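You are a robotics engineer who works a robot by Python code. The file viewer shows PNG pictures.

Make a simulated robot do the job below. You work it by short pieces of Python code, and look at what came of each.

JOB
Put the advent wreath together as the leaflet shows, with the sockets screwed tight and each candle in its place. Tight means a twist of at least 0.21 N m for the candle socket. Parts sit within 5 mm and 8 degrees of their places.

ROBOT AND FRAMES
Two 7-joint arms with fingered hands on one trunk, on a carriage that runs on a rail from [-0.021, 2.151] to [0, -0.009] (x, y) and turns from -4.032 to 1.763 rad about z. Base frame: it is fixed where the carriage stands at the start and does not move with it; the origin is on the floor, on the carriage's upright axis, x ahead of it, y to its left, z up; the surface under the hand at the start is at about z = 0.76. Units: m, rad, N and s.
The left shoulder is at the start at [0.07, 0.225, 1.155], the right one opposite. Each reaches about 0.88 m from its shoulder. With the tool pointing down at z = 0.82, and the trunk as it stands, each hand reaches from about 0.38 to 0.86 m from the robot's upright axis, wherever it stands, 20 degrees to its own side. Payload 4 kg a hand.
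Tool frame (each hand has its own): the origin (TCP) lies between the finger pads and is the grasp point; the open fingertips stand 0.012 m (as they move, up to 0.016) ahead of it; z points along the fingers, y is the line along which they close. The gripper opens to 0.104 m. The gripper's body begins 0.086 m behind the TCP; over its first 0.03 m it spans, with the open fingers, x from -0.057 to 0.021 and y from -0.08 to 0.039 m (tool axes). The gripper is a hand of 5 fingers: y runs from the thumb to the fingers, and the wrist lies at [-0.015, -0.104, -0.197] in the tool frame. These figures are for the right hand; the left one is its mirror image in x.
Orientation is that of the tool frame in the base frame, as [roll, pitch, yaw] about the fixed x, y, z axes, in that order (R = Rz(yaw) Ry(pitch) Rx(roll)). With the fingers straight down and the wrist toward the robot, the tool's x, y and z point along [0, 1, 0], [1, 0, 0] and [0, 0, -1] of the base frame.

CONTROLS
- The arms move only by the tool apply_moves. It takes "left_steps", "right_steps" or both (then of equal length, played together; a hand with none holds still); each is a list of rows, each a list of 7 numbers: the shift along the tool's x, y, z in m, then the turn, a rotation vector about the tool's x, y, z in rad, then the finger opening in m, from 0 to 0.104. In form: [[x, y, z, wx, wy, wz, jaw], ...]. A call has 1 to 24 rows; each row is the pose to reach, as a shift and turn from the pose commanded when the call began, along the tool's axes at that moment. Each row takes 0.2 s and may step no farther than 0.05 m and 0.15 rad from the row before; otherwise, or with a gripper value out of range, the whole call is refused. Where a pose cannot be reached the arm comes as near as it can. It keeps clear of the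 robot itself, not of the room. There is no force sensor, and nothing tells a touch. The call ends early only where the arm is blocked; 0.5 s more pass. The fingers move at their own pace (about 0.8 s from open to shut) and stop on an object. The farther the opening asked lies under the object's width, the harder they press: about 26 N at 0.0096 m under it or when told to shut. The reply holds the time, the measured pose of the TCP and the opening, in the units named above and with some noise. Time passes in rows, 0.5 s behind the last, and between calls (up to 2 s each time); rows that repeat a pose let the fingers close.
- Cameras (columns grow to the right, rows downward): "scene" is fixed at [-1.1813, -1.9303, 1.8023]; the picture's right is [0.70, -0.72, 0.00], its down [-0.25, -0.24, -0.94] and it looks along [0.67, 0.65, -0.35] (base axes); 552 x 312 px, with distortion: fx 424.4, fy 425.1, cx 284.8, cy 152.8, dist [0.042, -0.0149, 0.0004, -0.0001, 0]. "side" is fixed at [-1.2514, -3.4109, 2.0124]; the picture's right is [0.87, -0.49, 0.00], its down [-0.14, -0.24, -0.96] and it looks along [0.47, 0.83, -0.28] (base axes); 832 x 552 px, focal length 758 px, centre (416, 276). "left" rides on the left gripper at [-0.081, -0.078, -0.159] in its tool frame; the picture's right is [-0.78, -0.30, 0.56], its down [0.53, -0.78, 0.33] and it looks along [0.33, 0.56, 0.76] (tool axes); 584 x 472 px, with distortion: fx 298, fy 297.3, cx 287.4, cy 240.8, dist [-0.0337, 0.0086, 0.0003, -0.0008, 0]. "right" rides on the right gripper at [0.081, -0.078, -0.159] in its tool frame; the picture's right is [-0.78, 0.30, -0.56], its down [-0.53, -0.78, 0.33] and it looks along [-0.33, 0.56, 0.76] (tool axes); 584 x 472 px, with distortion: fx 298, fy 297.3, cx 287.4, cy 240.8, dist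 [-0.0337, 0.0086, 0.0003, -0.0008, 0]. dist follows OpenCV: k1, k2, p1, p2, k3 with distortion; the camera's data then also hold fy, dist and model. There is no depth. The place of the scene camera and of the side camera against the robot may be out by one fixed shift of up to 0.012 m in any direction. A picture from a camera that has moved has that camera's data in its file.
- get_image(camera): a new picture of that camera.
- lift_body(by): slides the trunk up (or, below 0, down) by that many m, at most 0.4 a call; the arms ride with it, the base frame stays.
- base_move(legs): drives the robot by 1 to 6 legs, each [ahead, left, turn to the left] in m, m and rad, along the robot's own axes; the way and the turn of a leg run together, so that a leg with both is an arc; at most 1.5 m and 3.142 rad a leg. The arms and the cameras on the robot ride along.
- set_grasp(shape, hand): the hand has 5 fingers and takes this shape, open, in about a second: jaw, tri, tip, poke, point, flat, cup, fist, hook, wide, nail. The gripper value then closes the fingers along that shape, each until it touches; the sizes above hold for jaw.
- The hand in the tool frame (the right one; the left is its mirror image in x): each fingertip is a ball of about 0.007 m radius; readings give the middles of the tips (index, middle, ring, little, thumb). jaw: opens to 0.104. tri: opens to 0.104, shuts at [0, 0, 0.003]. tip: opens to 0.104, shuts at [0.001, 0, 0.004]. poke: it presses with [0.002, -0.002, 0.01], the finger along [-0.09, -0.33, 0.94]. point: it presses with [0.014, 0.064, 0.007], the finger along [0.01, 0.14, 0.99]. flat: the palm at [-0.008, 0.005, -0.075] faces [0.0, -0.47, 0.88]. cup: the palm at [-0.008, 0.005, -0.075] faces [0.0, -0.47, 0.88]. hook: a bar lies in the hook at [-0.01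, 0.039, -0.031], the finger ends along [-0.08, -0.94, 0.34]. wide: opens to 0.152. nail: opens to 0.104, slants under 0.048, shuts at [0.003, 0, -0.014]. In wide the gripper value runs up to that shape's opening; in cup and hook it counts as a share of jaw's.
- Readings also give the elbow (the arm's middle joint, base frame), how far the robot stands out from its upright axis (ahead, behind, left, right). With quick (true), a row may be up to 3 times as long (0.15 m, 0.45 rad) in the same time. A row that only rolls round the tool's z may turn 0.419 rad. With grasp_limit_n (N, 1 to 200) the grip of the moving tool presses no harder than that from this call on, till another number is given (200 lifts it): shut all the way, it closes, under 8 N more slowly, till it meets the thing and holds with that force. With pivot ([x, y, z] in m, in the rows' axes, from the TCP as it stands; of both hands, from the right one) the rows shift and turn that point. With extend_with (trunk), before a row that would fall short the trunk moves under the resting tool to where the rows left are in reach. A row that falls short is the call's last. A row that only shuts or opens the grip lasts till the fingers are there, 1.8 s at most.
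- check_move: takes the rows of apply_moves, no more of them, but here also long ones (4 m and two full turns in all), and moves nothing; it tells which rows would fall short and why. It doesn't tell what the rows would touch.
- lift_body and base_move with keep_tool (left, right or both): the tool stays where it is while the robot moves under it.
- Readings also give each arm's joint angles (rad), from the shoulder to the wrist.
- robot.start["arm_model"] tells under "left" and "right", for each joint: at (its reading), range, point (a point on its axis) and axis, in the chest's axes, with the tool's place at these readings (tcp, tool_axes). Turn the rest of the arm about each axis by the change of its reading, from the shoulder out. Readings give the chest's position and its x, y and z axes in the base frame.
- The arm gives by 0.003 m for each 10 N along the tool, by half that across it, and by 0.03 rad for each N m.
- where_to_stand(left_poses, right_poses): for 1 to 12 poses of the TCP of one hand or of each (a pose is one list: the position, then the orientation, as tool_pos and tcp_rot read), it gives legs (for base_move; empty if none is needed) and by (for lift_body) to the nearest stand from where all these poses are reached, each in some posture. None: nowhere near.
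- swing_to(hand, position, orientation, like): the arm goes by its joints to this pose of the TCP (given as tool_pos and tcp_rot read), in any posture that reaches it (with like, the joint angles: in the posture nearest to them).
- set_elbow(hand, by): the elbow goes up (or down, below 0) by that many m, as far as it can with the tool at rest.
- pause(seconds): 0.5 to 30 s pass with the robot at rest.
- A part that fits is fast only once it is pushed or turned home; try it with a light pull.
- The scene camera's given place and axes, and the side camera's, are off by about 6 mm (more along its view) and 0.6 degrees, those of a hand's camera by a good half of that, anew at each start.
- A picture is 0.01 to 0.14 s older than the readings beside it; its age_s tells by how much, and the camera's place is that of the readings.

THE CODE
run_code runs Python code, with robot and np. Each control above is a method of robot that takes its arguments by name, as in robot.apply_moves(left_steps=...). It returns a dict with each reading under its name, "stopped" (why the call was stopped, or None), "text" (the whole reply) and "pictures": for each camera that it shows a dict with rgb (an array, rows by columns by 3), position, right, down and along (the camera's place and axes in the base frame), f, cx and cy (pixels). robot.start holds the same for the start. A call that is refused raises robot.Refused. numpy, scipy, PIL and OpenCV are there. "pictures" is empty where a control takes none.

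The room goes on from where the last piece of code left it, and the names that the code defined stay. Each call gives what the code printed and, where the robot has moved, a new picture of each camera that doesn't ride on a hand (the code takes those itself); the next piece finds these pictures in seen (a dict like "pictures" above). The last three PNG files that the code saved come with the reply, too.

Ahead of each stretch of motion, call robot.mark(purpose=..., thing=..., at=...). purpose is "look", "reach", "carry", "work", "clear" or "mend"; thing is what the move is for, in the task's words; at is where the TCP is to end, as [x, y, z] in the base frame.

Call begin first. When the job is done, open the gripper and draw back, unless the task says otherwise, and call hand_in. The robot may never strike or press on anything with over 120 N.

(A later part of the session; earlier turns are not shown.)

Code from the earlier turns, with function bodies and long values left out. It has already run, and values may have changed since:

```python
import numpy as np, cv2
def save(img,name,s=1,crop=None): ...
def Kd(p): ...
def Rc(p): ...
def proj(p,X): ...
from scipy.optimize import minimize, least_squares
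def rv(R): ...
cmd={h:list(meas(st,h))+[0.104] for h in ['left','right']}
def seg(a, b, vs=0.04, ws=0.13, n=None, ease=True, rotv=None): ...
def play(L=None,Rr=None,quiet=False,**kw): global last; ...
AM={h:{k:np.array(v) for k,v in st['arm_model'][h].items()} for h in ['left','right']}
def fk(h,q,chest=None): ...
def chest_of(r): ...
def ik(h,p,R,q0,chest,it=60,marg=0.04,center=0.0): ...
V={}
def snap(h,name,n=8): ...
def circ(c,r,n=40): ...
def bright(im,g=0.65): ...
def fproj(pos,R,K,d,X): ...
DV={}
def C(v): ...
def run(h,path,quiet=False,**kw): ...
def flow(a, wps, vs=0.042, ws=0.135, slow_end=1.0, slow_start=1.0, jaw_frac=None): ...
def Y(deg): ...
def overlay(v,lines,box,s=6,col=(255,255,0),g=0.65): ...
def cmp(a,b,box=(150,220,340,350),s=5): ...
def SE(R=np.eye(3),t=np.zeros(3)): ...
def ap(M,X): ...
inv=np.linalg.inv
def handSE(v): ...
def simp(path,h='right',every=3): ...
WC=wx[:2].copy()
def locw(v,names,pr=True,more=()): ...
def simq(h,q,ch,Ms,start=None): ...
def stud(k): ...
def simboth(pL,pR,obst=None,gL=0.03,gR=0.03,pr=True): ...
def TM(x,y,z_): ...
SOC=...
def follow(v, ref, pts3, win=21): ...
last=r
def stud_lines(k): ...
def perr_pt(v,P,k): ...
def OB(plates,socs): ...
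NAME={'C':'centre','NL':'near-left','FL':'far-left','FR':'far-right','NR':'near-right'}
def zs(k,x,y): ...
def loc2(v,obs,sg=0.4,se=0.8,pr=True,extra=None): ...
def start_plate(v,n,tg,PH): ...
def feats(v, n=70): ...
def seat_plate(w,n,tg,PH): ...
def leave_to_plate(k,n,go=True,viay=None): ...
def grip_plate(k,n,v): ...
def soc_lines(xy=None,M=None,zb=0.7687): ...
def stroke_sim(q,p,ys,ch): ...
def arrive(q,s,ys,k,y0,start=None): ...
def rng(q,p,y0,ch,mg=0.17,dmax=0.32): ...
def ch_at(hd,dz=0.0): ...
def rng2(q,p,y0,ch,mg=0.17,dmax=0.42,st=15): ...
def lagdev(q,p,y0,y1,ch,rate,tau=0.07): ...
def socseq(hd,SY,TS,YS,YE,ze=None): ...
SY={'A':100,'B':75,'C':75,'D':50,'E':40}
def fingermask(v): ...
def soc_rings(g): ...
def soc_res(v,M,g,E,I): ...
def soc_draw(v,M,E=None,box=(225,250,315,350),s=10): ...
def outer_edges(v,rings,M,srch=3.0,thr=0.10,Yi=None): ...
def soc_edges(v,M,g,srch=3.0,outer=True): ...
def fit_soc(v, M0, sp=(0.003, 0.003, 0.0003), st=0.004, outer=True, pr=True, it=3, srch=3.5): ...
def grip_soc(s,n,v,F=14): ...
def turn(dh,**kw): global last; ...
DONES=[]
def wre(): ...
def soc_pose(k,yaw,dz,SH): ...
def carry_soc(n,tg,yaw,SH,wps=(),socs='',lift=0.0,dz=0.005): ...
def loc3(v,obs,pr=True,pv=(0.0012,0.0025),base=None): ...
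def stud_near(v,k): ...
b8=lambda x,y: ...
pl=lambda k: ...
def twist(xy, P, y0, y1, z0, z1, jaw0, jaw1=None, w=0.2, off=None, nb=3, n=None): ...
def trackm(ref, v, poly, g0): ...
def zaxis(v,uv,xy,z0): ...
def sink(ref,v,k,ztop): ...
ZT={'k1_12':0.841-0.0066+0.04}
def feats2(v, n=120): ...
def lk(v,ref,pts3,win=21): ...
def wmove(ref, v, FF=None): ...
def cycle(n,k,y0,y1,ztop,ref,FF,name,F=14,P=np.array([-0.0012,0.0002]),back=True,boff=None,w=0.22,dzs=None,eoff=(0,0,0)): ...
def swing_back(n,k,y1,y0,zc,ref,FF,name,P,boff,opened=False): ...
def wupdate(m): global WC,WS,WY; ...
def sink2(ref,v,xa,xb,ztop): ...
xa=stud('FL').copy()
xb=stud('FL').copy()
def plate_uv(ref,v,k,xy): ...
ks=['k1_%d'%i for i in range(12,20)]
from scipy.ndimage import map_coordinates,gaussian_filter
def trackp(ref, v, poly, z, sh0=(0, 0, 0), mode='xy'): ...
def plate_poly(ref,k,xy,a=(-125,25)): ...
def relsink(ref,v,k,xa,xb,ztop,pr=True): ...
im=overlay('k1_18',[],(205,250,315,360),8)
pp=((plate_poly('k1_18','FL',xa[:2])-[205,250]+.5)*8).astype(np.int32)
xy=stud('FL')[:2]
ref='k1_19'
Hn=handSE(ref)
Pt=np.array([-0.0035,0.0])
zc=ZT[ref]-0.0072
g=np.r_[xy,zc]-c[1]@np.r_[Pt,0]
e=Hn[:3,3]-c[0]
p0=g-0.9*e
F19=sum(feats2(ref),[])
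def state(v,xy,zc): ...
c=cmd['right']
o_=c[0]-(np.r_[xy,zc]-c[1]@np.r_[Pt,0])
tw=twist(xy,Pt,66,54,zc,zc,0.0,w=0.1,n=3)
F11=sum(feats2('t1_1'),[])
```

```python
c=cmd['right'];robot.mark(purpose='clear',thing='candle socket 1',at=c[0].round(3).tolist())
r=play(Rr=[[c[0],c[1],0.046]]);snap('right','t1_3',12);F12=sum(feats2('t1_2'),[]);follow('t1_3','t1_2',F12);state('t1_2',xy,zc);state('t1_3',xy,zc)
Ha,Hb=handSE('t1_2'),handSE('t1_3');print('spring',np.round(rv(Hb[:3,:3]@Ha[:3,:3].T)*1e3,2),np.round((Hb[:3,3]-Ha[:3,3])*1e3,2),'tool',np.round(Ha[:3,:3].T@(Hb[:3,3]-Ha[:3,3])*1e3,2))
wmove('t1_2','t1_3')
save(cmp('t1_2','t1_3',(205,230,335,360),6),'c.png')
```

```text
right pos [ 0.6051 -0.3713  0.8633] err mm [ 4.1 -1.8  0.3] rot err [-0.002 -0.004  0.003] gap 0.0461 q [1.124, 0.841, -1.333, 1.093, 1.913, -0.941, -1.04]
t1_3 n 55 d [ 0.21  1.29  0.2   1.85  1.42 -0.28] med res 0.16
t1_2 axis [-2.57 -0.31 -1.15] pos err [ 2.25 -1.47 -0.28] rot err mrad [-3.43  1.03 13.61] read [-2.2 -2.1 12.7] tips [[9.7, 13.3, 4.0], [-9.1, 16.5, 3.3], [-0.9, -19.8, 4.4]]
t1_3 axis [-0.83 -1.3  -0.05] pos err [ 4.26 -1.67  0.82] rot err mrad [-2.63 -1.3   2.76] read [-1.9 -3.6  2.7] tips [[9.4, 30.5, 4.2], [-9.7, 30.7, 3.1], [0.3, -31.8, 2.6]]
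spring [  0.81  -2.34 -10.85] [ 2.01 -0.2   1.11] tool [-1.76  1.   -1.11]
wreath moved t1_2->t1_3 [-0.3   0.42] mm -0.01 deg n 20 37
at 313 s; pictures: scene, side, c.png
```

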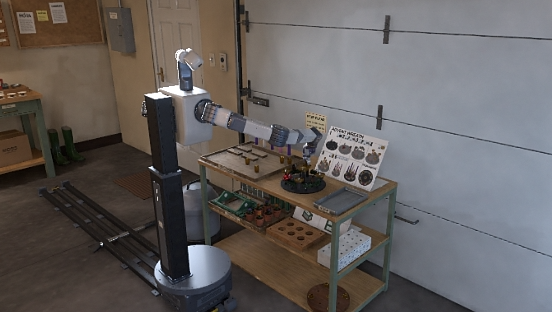

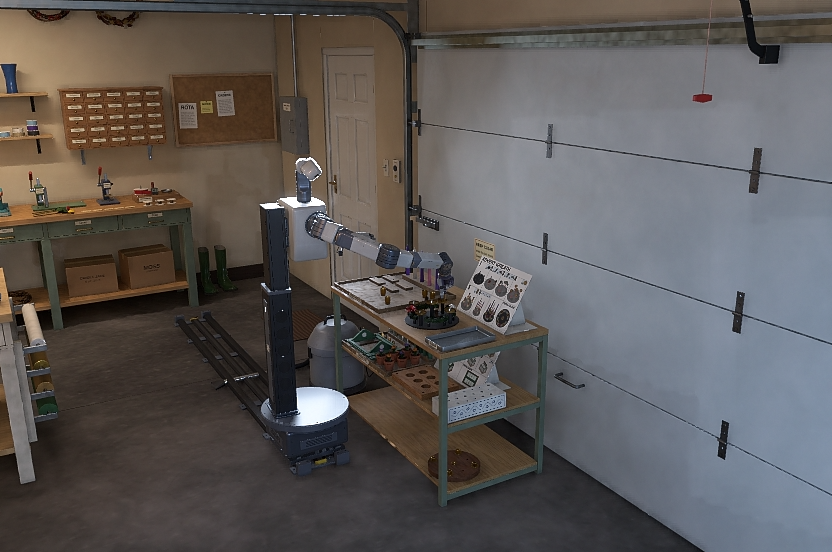

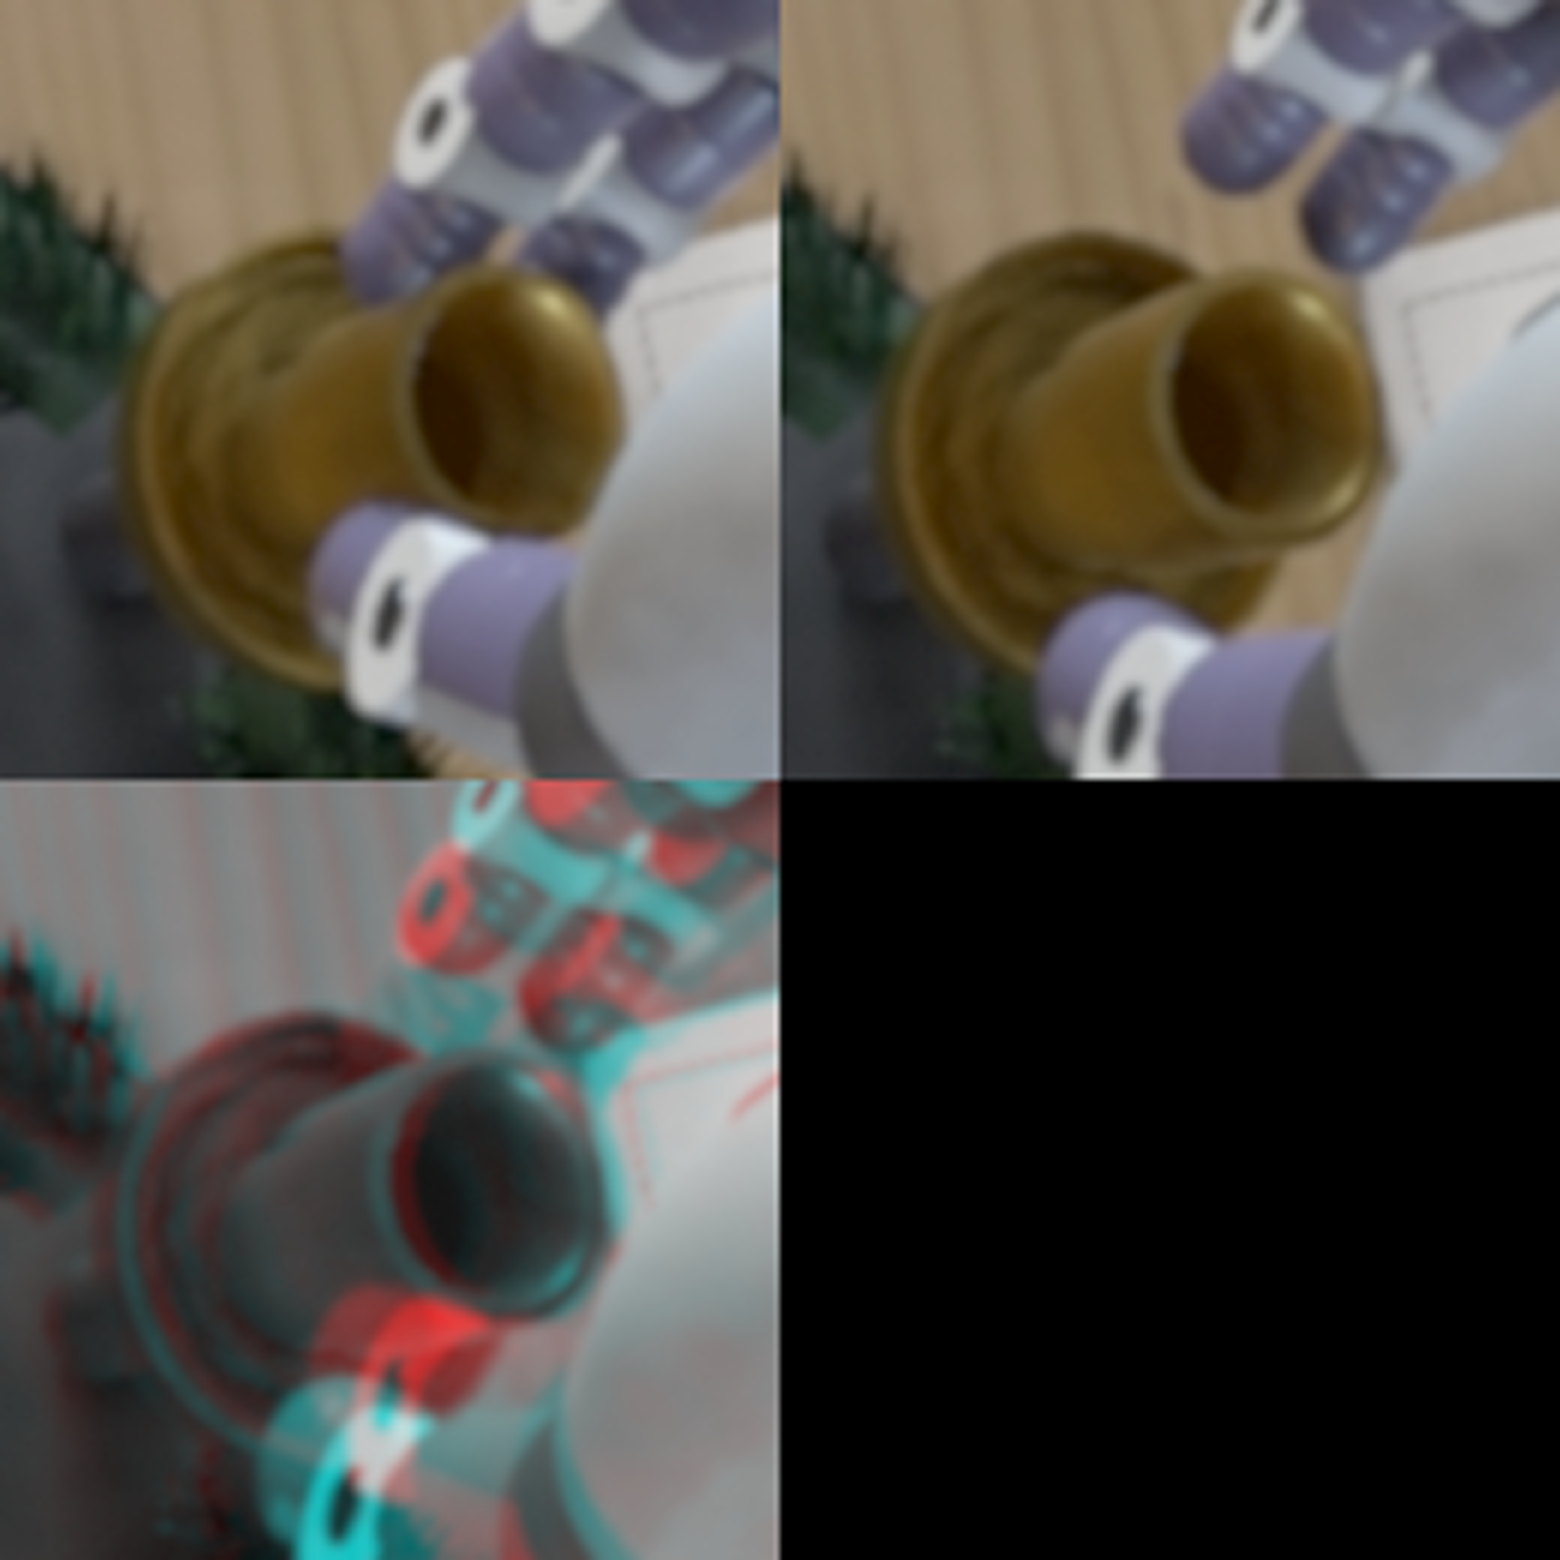

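```python
def tighten(n,k,y0,y1,ztop,ref,name,F=24,Pt=np.array([-0.0035,0.0]),keep=0.6,e=None):
    xy=stud(k)[:2];zc=ztop-0.0072;c=cmd['right'];g=np.r_[xy,zc]-c[1]@np.r_[Pt,0]
    e=handSE(ref)[:3,3]-c[0] if e is None else e;p0=g-0.95*e
    tw=twist(xy,Pt,y0,y1,zc,zc,0.0,w=0.125)
    for i,s_ in enumerate(tw): s_[0]=s_[0]+(p0-g)*(1-(1-keep)*(i+1)/len(tw))
    robot.mark(purpose='work',thing='tighten candle socket %d'%n,at=g.round(3).tolist())
    pre=[[p0,c[1],0.036],[p0,c[1],0.0]] if np.linalg.norm(p0-c[0])>0.001 else [[c[0],c[1],0.0]]
    r=play(Rr=pre+tw,grasp_limit_n=F);a=name+'a';snap('right',a,12);print(r['right_fingertips'])
    if r['stopped']: return
    return release(n,k,zc,name)
def release(n,k,zc,name):
    a=name+'a';b=name+'b';xy=stud(k)[:2];c=cmd['right'];qa=np.array(last['right_joint angles'])
    robot.mark(purpose='clear',thing='candle socket %d'%n,at=c[0].round(3).tolist())
    r=play(Rr=[[c[0],c[1],0.046]]);snap('right',b,12);DV[a]=np.zeros(6);follow(b,a,sum(feats2(a),[]));state(a,xy,zc);state(b,xy,zc)
    Ha,Hb=handSE(a),handSE(b);w=Ha[:3,:3].T@rv(Hb[:3,:3]@Ha[:3,:3].T);ax7=Ha[:3,:3].T@AX7(qa)
    print('spring (tool axes) mrad',np.round(w*1e3,2),'about hand axis %.1f'%(w@ax7*1e3),'shift',np.round(Ha[:3,:3].T@(Hb[:3,3]-Ha[:3,3])*1e3,2),'dq',np.round((np.array(last['right_joint angles'])-qa)*1e3))
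    print('twist N m: %.2f .. %.2f'%(abs(w@ax7)/0.033,w[2]/0.03))
    save(cmp(a,b,(205,230,335,360),6),'c.png');return b
def AX7(q):
    chh=chest_of(last);q2=np.array(q,float);q2[6]+=0.01;A_=fk('right',np.array(q,float),chh);B_=fk('right',q2,chh);return rv(B_[1]@A_[1].T)/0.01
q=np.array(last['right_joint angles']);chh=chest_of(last);A_=fk('right',q,chh);q2=q.copy();q2[6]+=0.01
print(A_[1].T@AX7(q),A_[1].T@(fk('right',q2,chh)[0]-A_[0])/0.01)
b=tighten(1,'FL',54,22,ZT['k1_19'],'t1_3','t1_4')
```

```text
[0.0001 0.6018 0.7987] [ 0.0352  0.0121 -0.0091]
right pos [ 0.6022 -0.3653  0.8642] err mm [0.8 3.2 0.8] rot err [ 0.007 -0.001  0.01 ] gap 0.0177 q [1.178, 0.953, -1.515, 1.395, 1.429, -0.623, -0.049]
[[0.0084, 0.0101, 0.0024], [-0.0079, 0.0186, 0.0043], [-0.0245, -0.0058, -0.0648], [-0.0364, -0.0058, -0.0701], [-0.0048, -0.0174, 0.0023]]
right pos [ 0.6044 -0.371   0.8659] err mm [ 3.  -2.5  2.5] rot err [-0.001 -0.001  0.005] gap 0.0461 q [1.185, 0.951, -1.513, 1.384, 1.422, -0.634, -0.044]
t1_4b n 55 d [-0.02  0.97 -0.11 -1.22  0.93 -0.51] med res 0.08
t1_4a axis [-5.98  1.35  0.17] pos err [0.19 0.81 0.67] rot err mrad [ 6.83 -1.23 10.11] read [ 6.9 -1.  10.2] tips [[8.4, 10.1, 2.4], [-7.9, 18.6, 4.3], [-4.8, -17.4, 2.3]]
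t1_4b axis [-0.15  0.02  1.22] pos err [ 3.67 -4.06  1.69] rot err mrad [-1.77  0.78  0.65] read [-0.7 -0.9  5.2] tips [[8.2, 30.2, 3.5], [-9.8, 29.6, 4.4], [-0.1, -30.8, 3.7]]
spring (tool axes) mrad [ 5.09 -7.21  9.46] about hand axis 3.2 shift [-5.82  1.34 -1.05] dq [  7.  -2.   2. -11.  -7. -11.   5.]
twist N m: 0.10 .. 0.32
at 317 s; pictures: scene, side, c.png
```

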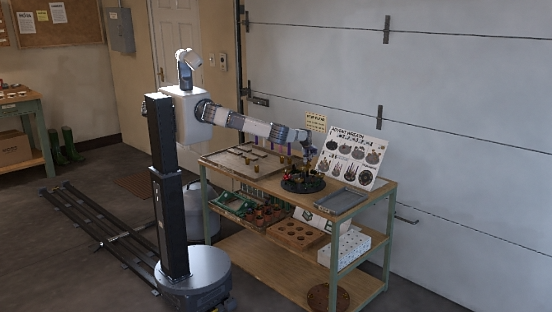

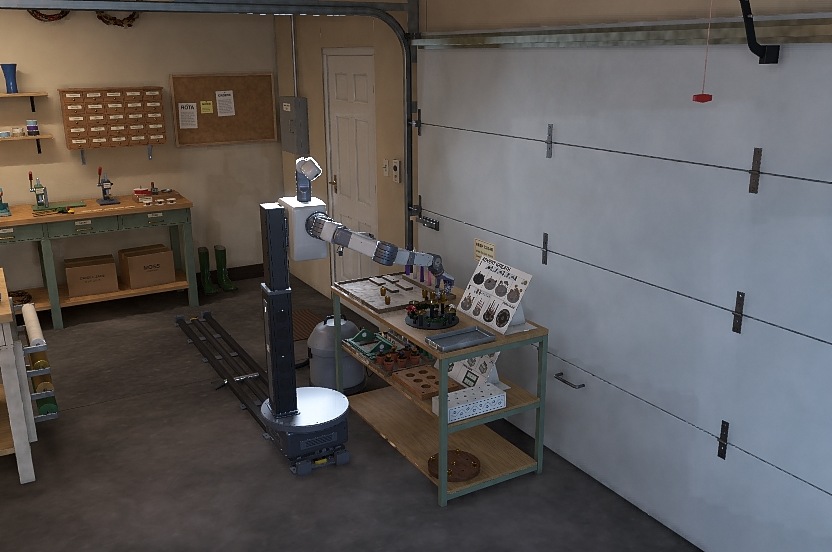

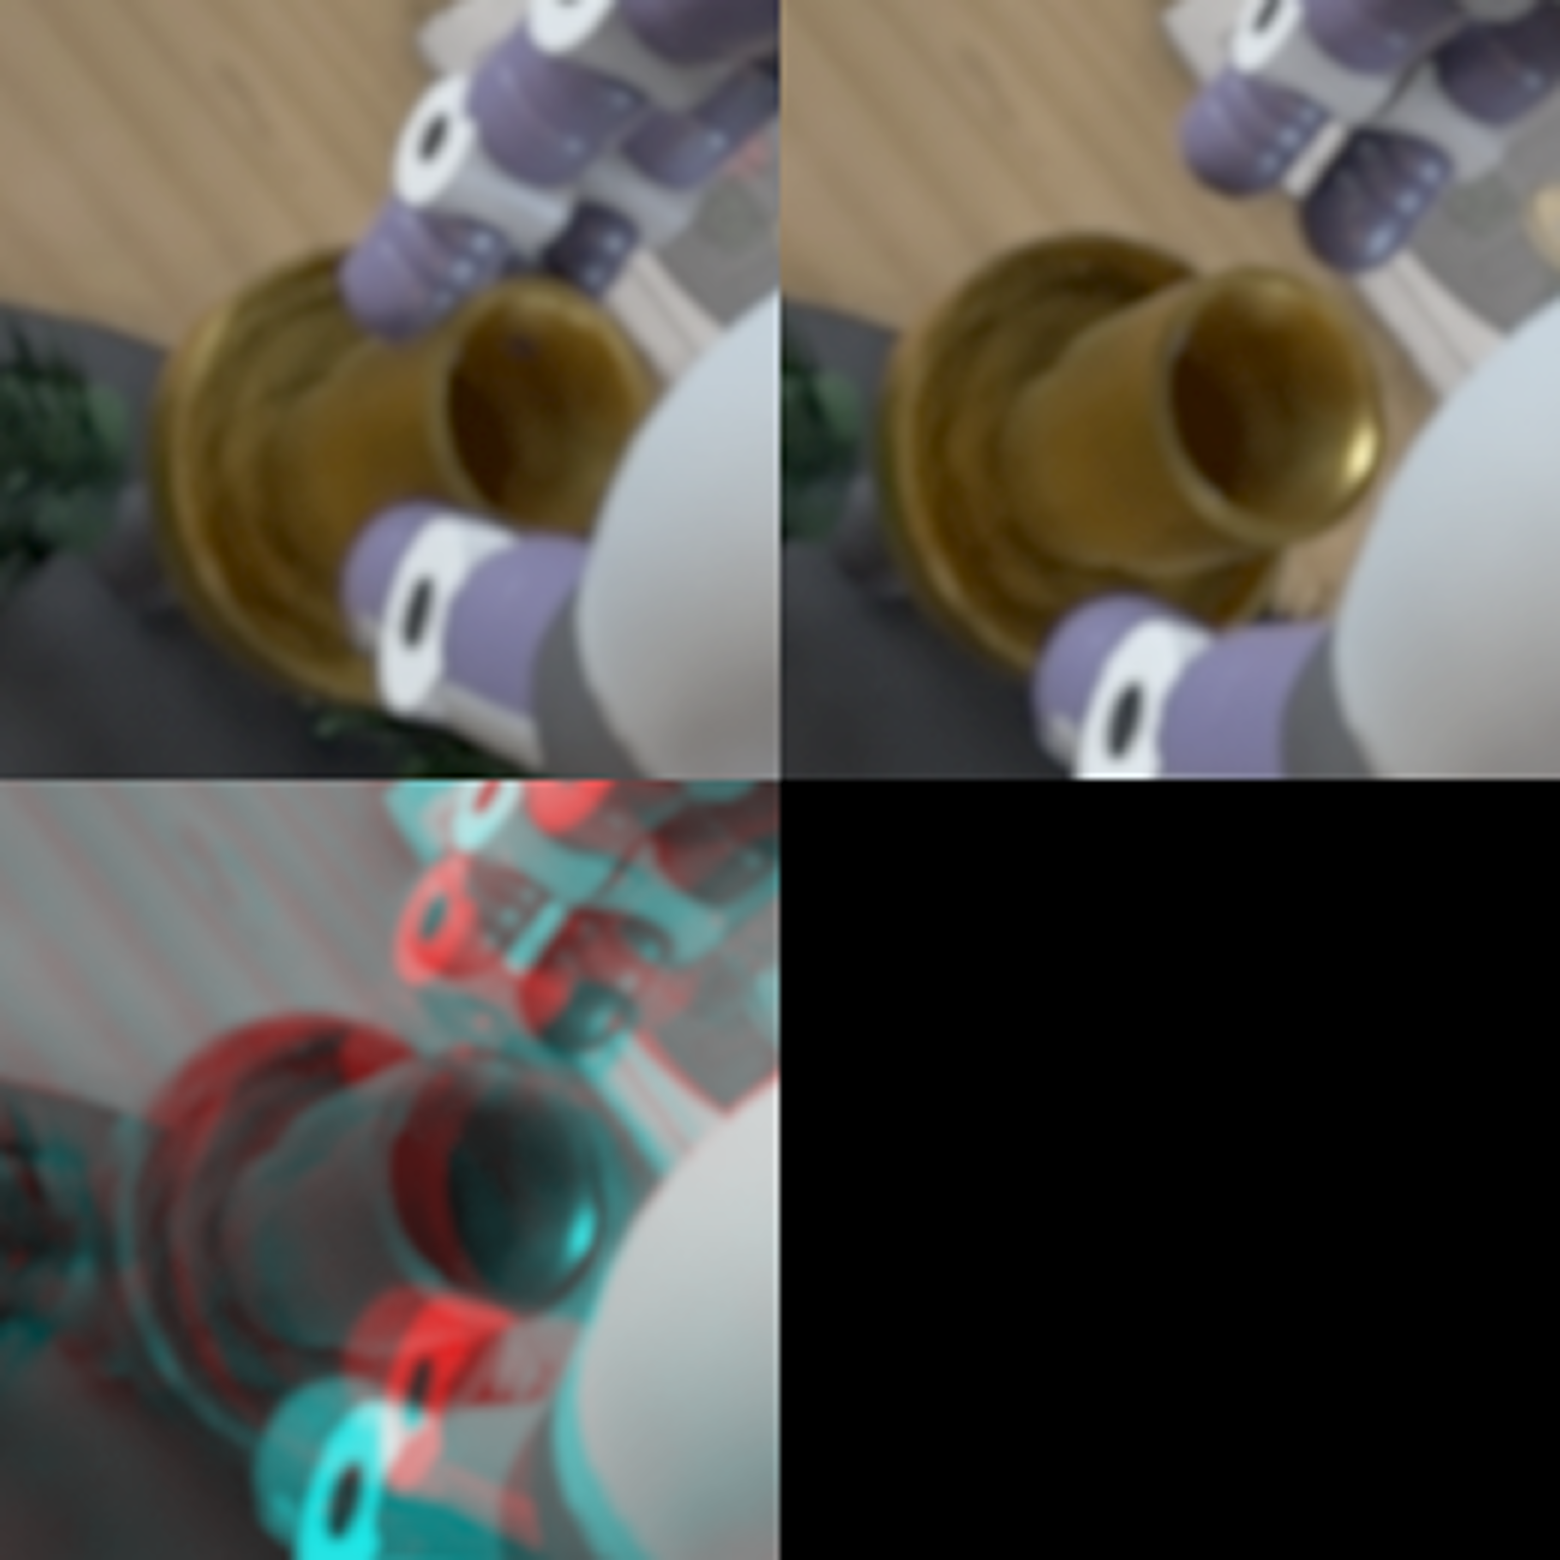

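```python
DONES.append('FL') if 'FL' not in DONES else None
locw('t1_4b',[]);save(overlay('t1_4b',sum([stud_lines(j) for j in NAME],[])+[circ([*WC,0.766],0.1327,80)],(0,100,420,472),3),'a.png')
print(last['right_elbow'],SOC,SY)
c=cmd['right']
def to_soc(s,yaw,wps):
    c=cmd['right'];u=[c[0]+[0,0,0.016],c[1],0.046];hv=[np.r_[SOC[s],0.832],Y(yaw),0.046];h0=[hv[0]+[0,-0.006,0.03],hv[1],0.046]
    return seg(c,u,n=2,ease=False)+flow(u,[[c[0]+[0,0.003,0.042],c[1],0.046]]+wps+[h0,hv],vs=0.042)
pR=to_soc('B',75,[[np.array([0.53,-0.19,0.915]),Y(48),0.046]])
o=simp(pR);simboth(None,pR,OB([],'BCDE'));q=o[-1][0];chh=chest_of(last)
SH0=SE(np.diag([1.,-1,-1]),[-0.001,0,0.0334])
for y0 in (80,100,115):
    E_,mg,dq,qs,els=simq('right',q,chh,[SE(Y(75),[*SOC['B'],0.80]),SE(Y(75),[*SOC['B'],0.86]),SE(Y(85),[0.49,-0.2,0.91]),SE(Y(y0),stud('NL')+[0,0,0.06]),SE(Y(y0),stud('NL')+[0,0,0.025])])
    r_=rng2(qs[-1],stud('NL')+[0,0,0.025],y0,chh,st=5,dmax=0.2);print(y0,round(E_,4),round(mg,2),np.round(qs[-1],2),np.round(els[-1],2),[(a_,np.round(b_,2)) for a_,b_ in r_])
```

```text
t1_4b dv [-0.3   0.06 -0.1  -0.25 -0.89  0.49] res [] edge 19 0.08
[0.2232, -0.5124, 1.1608] {'A': array([0.5041, 0.0985]), 'B': array([0.4833, 0.0323]), 'C': array([ 0.4375, -0.1065]), 'D': array([ 0.6582, -0.1076]), 'E': array([ 0.6718, -0.1636])} {'A': 80, 'B': 75, 'C': 75, 'D': 50, 'E': 40}
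0 [ 1.19  0.97 -1.51  1.42  1.4  -0.64 -0.01] [ 0.22 -0.52  1.16] 0.0001 m 1.05
3 [ 1.25  0.99 -1.51  1.53  1.39 -0.71  0.02] [ 0.22 -0.52  1.17] 0.0000 m 0.98
6 [ 1.26  0.92 -1.53  1.75  1.34 -0.75  0.01] [ 0.23 -0.51  1.17] 0.0000 m 0.77
9 [ 1.24  0.72 -1.57  1.78  1.29 -0.76 -0.02] [ 0.28 -0.46  1.15] 0.0000 m 0.73
12 [ 1.21  0.43 -1.62  1.66  1.29 -0.76 -0.12] [ 0.33 -0.38  1.12] 0.0000 m 0.83
14 [ 1.15  0.34 -1.65  1.56  1.29 -0.72 -0.18] [ 0.34 -0.35  1.1 ] 0.0000 m 0.74
rows 15 arm-arm 0.215 (row 13) obst L 0.128 R 0.008 (row 0) ik err [0.0001 0.0001] marg [0.48 0.72] 
 qL [-0.22  1.2  -0.17  2.03 -0.18 -0.34 -0.05] qR [ 1.15  0.34 -1.65  1.56  1.29 -0.72 -0.18] elbows [0.11 0.53 1.11] [ 0.34 -0.35  1.1 ]
80 0.0001 0.72 [ 1.11  1.1  -1.47  1.57  2.01 -0.98 -1.29] [ 0.18 -0.54  1.16] [(40, array([ 1.15,  1.24, -1.6 ,  1.85,  1.44, -0.56, -0.21])), (175, array([ 1.28,  0.68, -1.62,  1.24,  1.77, -1.83, -2.57]))]
100 0.0001 0.72 [ 1.14  1.   -1.47  1.43  2.05 -1.23 -1.6 ] [ 0.21 -0.52  1.16] [(40, array([ 1.15,  1.24, -1.6 ,  1.85,  1.44, -0.56, -0.21])), (175, array([ 1.28,  0.68, -1.62,  1.24,  1.77, -1.83, -2.57]))]
115 0.0002 0.56 [ 1.17  0.92 -1.48  1.35  2.04 -1.4  -1.8 ] [ 0.23 -0.51  1.15] [(40, array([ 1.15,  1.24, -1.6 ,  1.85,  1.44, -0.56, -0.21])), (175, array([ 1.28,  0.68, -1.62,  1.24,  1.78, -1.83, -2.57]))]
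at 317 s; pictures: a.png
```

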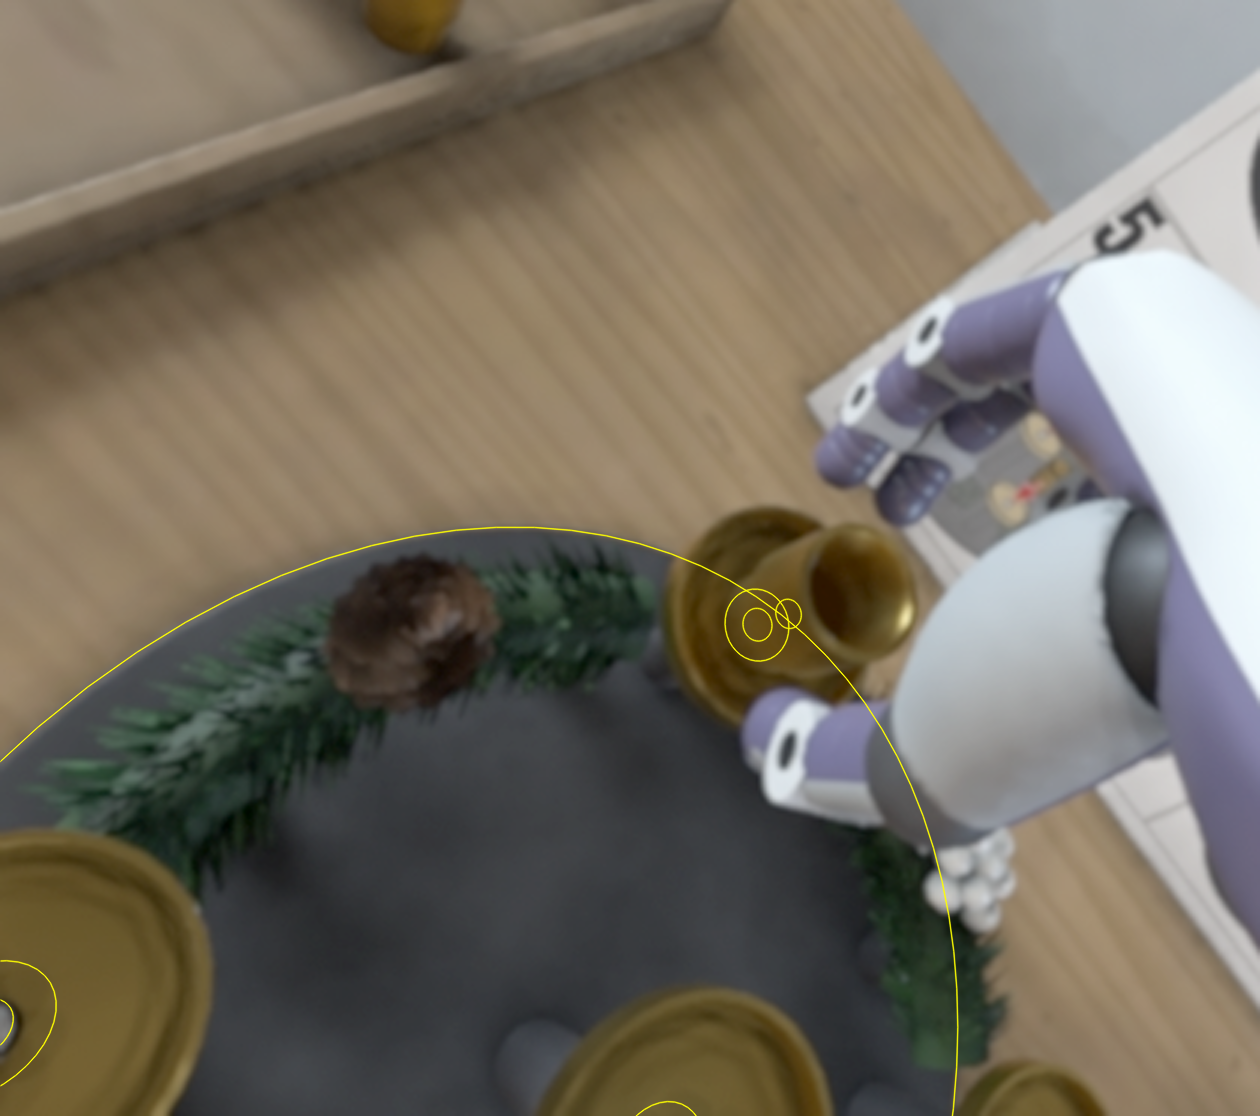

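```python
lo,hi=AM['right']['range'].T
qn=np.array(last['right_joint angles'])
for k in ('NL','NR','FR','C'):
    p=stud(k)+[0,0,0.025];q0,e=ik('right',p,Y(22),qn,chh,it=60,marg=0.1)
    for dz in (0,-0.03,-0.06,-0.09,-0.12):
        q1=q0.copy()
        # slide along the null space until the elbow is dz lower
        z0=fk('right',q0,chh)[2][3][2]
        for it in range(200):
            if fk('right',q1,chh)[2][3][2]<=z0+dz+1e-4: break
            A_=fk('right',q1,chh);J=np.zeros((6,7));ge=np.zeros(7)
            for j in range(7):
                q2=q1.copy();q2[j]+=1e-4;B_=fk('right',q2,chh);J[:3,j]=(B_[0]-A_[0])/1e-4;J[3:,j]=rv(B_[1]@A_[1].T)/1e-4;ge[j]=(B_[2][3][2]-A_[2][3][2])/1e-4
            nn=np.linalg.svd(J)[2][-1];nn*=-np.sign(nn@ge);q1,e=ik('right',p,Y(22),q1+0.02*nn,chh,it=3,marg=0.05)
        r_=rng2(q1,p,22,chh,st=5,dmax=0.5,mg=0.19);ys=np.arange(r_[1][0],r_[0][0]-1,-5);o=stroke_sim(r_[1][1],p,ys,chh)
        print(k,dz,'elbow z %.3f'%fk('right',q1,chh)[2][3][2],'range',r_[0][0],r_[1][0],'max rate %.2f'%(max(x[3] for x in o)/np.radians(5)),'q4 ends',round(r_[0][1][3],2),round(r_[1][1][3],2),'min elbow z %.2f'%min(x[4][2] for x in o))
```

```text
NL 0 elbow z 1.181 range -63 177 max rate 2.40 q4 ends 1.97 1.25 min elbow z 1.11
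NL -0.03 elbow z 1.150 range -58 152 max rate 2.08 q4 ends 1.99 1.23 min elbow z 1.06
NL -0.06 elbow z 1.119 range -53 137 max rate 1.87 q4 ends 2.02 1.25 min elbow z 1.03
NL -0.09 elbow z 1.090 range -48 132 max rate 1.71 q4 ends 2.03 1.27 min elbow z 1.00
NL -0.12 elbow z 1.060 range -48 122 max rate 1.57 q4 ends 2.03 1.31 min elbow z 0.97
NR 0 elbow z 1.216 range -98 157 max rate 2.83 q4 ends 1.82 1.16 min elbow z 1.15
NR -0.03 elbow z 1.185 range -73 112 max rate 2.47 q4 ends 1.96 1.19 min elbow z 1.05
NR -0.06 elbow z 1.154 range -73 107 max rate 2.20 q4 ends 1.96 1.21 min elbow z 1.01
NR -0.09 elbow z 1.125 range -73 107 max rate 1.96 q4 ends 1.96 1.21 min elbow z 0.99
NR -0.12 elbow z 1.093 range -68 102 max rate 1.72 q4 ends 1.98 1.24 min elbow z 0.98
FR 0 elbow z 1.166 range -128 77 max rate 2.42 q4 ends 0.81 0.27 min elbow z 1.14
FR -0.03 elbow z 1.136 range -108 77 max rate 2.21 q4 ends 1.07 0.27 min elbow z 1.10
FR -0.06 elbow z 1.106 range -98 77 max rate 2.21 q4 ends 1.18 0.27 min elbow z 1.06
FR -0.09 elbow z 1.076 range -93 77 max rate 2.21 q4 ends 1.23 0.27 min elbow z 1.03
FR -0.12 elbow z 1.046 range -98 77 max rate 2.21 q4 ends 1.18 0.27 min elbow z 1.00
C 0 elbow z 1.189 range -83 132 max rate 2.26 q4 ends 1.67 0.79 min elbow z 1.14
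C -0.03 elbow z 1.158 range -73 122 max rate 2.01 q4 ends 1.73 0.84 min elbow z 1.09
C -0.06 elbow z 1.129 range -68 112 max rate 1.83 q4 ends 1.76 0.91 min elbow z 1.06
C -0.09 elbow z 1.099 range -63 107 max rate 1.68 q4 ends 1.78 0.95 min elbow z 1.03
C -0.12 elbow z 1.068 range -63 102 max rate 1.54 q4 ends 1.78 0.99 min elbow z 1.00
at 317 s; pictures: none, as the robot has not moved
```

```python
pR=to_soc('B',75,[[np.array([0.53,-0.19,0.915]),Y(48),0.046]])
robot.mark(purpose='reach',thing='candle socket 2',at=[*np.round(SOC['B'],3).tolist(),0.802])
r=run('right',pR);v='k2_1';snap('right',v,12)
M,E=fit_soc(v,TM(*SOC['B'],0.7687),st=0.001);print(M[:3,3],ap(inv(handSE(v)),M[:3,3])*1e3)
save(np.hstack([overlay(v,[],(195,250,315,370),7),soc_draw(v,M,E,(195,250,315,370),7)]),'b.png');save(bright(V[v]['rgb']),'a.png',2)
```

```text
right pos [0.4847 0.0297 0.8314] err mm [ 1.4 -2.6 -0.6] rot err [-0.005  0.001 -0.002] gap 0.0461 q [1.162, 0.346, -1.655, 1.564, 1.288, -0.721, -0.183]
k2_1 fit d [ 0.93  0.63 -2.64] tilt [-0.01  0.  ] n 55 24 med 0.21
[0.4842 0.0329 0.7661] [ 1.9394  4.1971 64.0929]
at 321 s; pictures: scene, side, b.png, a.png
```

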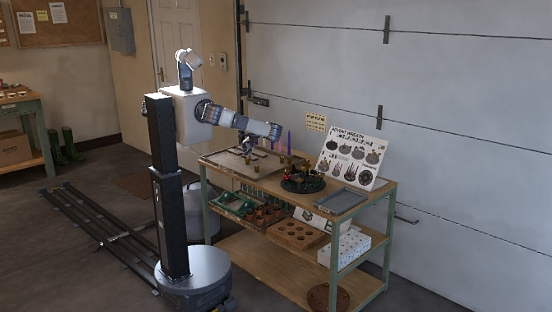

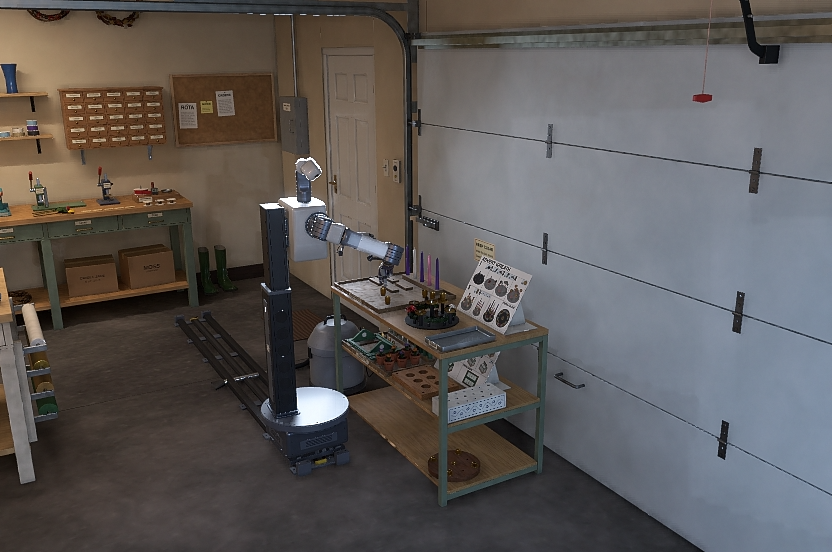

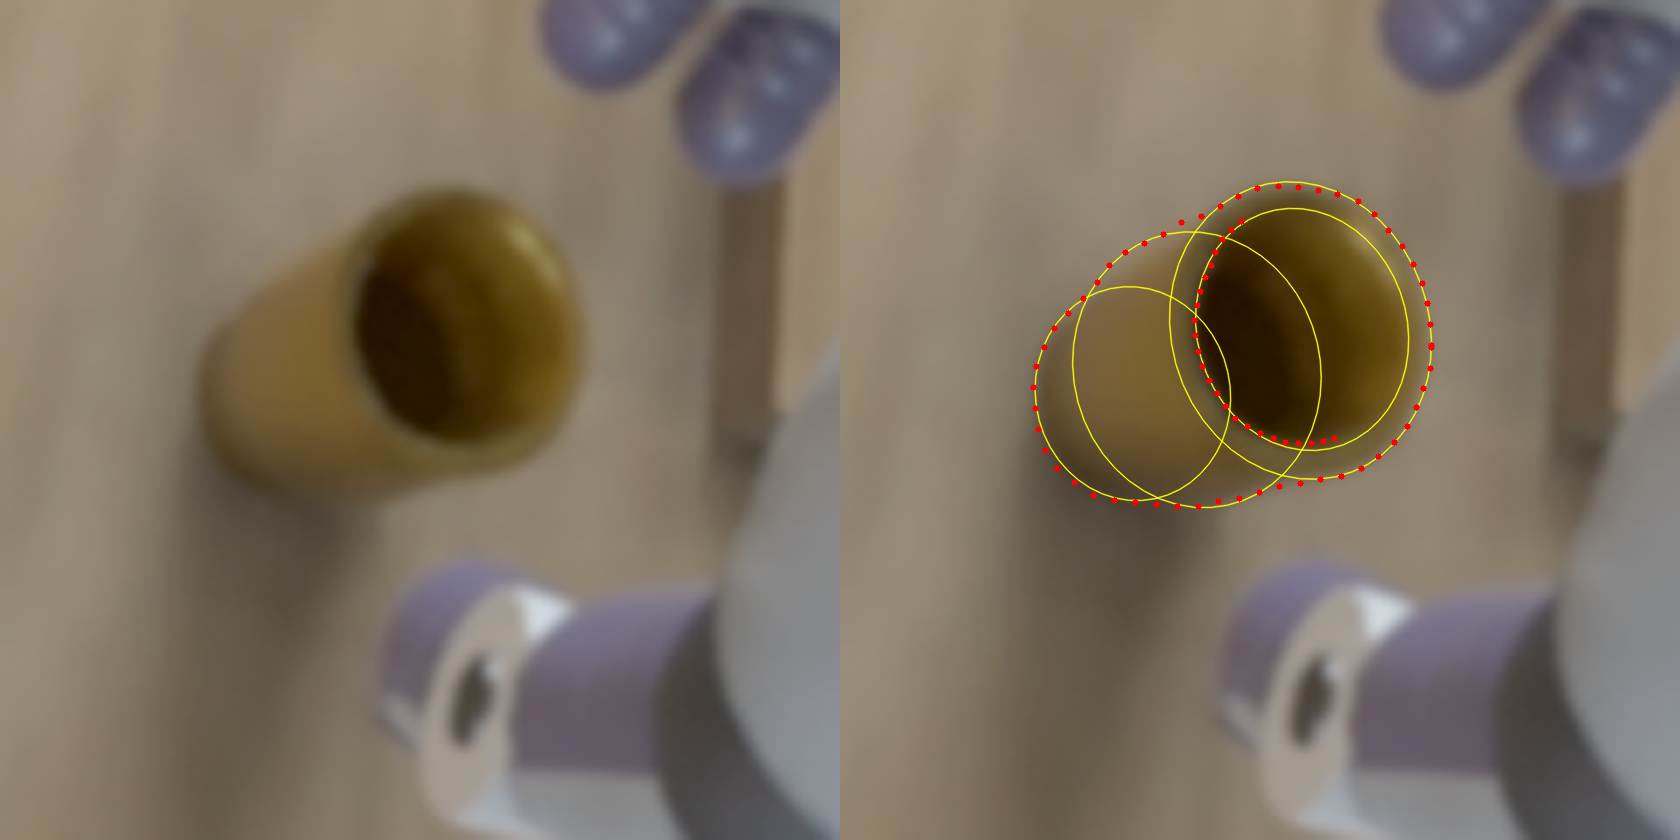

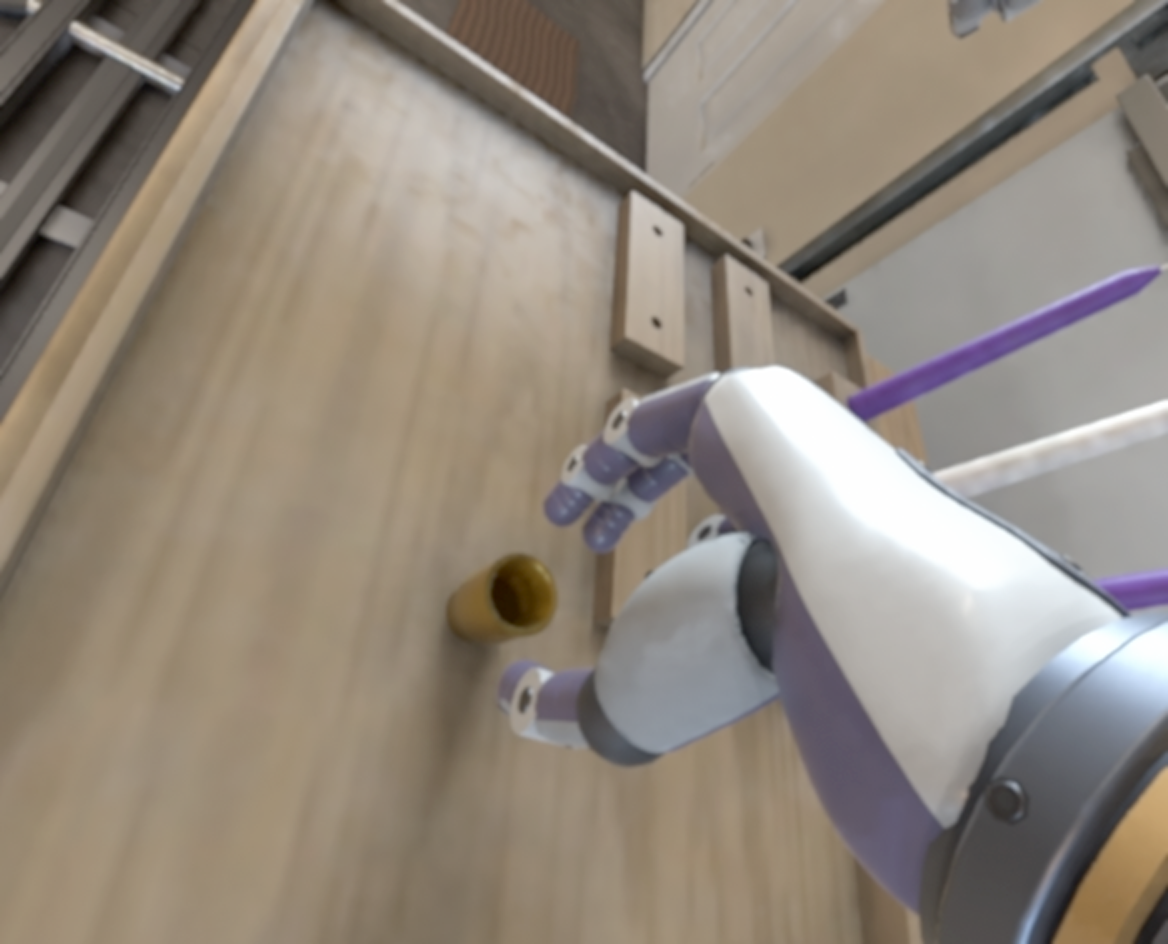

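```python
def grip_soc(s,n,v,F=14,k=0.65):
    M,E=fit_soc(v,TM(*SOC[s],0.7687),st=0.001,sp=(0.003,0.003,0.00003));SOC[s]=M[:2,3].copy()
    Hn=handSE(v);c=cmd['right'];off=k*(c[0]-Hn[:3,3])
    g=[np.array([*SOC[s],0.8022])+c[1]@[0.0005,0.0002,0]+off,c[1],0.042]
    robot.mark(purpose='reach',thing='candle socket %d'%n,at=g[0].round(3).tolist())
    r=play(Rr=seg(c,g,n=3)+[[g[0],g[1],0.0]]*2,grasp_limit_n=F);print(r['right_fingertips'])
    w='k%d_2'%n;snap('right',w,12);Hn=handSE(w)
    M,E=fit_soc(w,TM(*SOC[s],0.7687),st=0.004,sp=(0.003,0.003,0.00003));SH=inv(Hn)@M;print('foot in hand',np.round(SH[:3,3]*1e3,2),'axis',np.round(np.degrees(SH[:2,2]),2))
    save(np.hstack([overlay(w,[],(225,250,315,350),10),soc_draw(w,M,E)]),'a.png');return w,SH
w,SH=grip_soc('B',2,'k2_1')
```

```text
k2_1 fit d [-0.34 -0.12 -0.  ] tilt [-0.01 -0.  ] n 55 24 med 0.37
right pos [0.4841 0.0322 0.8024] err mm [ 2.7 -2.6 -1. ] rot err [-0.004  0.001 -0.002] gap 0.0238 q [1.114, 0.326, -1.667, 1.51, 1.269, -0.682, -0.213]
[[0.0091, 0.0188, 0.0039], [-0.0097, 0.0164, 0.0033], [-0.0254, -0.0072, -0.0586], [-0.036, -0.0073, -0.0669], [0.0008, -0.0179, 0.0015]]
k2_2 fit d [-1.16 -1.48 -0.  ] tilt [-0.97 -0.89] n 34 20 med 0.19
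foot in hand [ 0.51  0.67 33.42] axis [0.97 0.51]
at 323 s; pictures: scene, side, a.png
```

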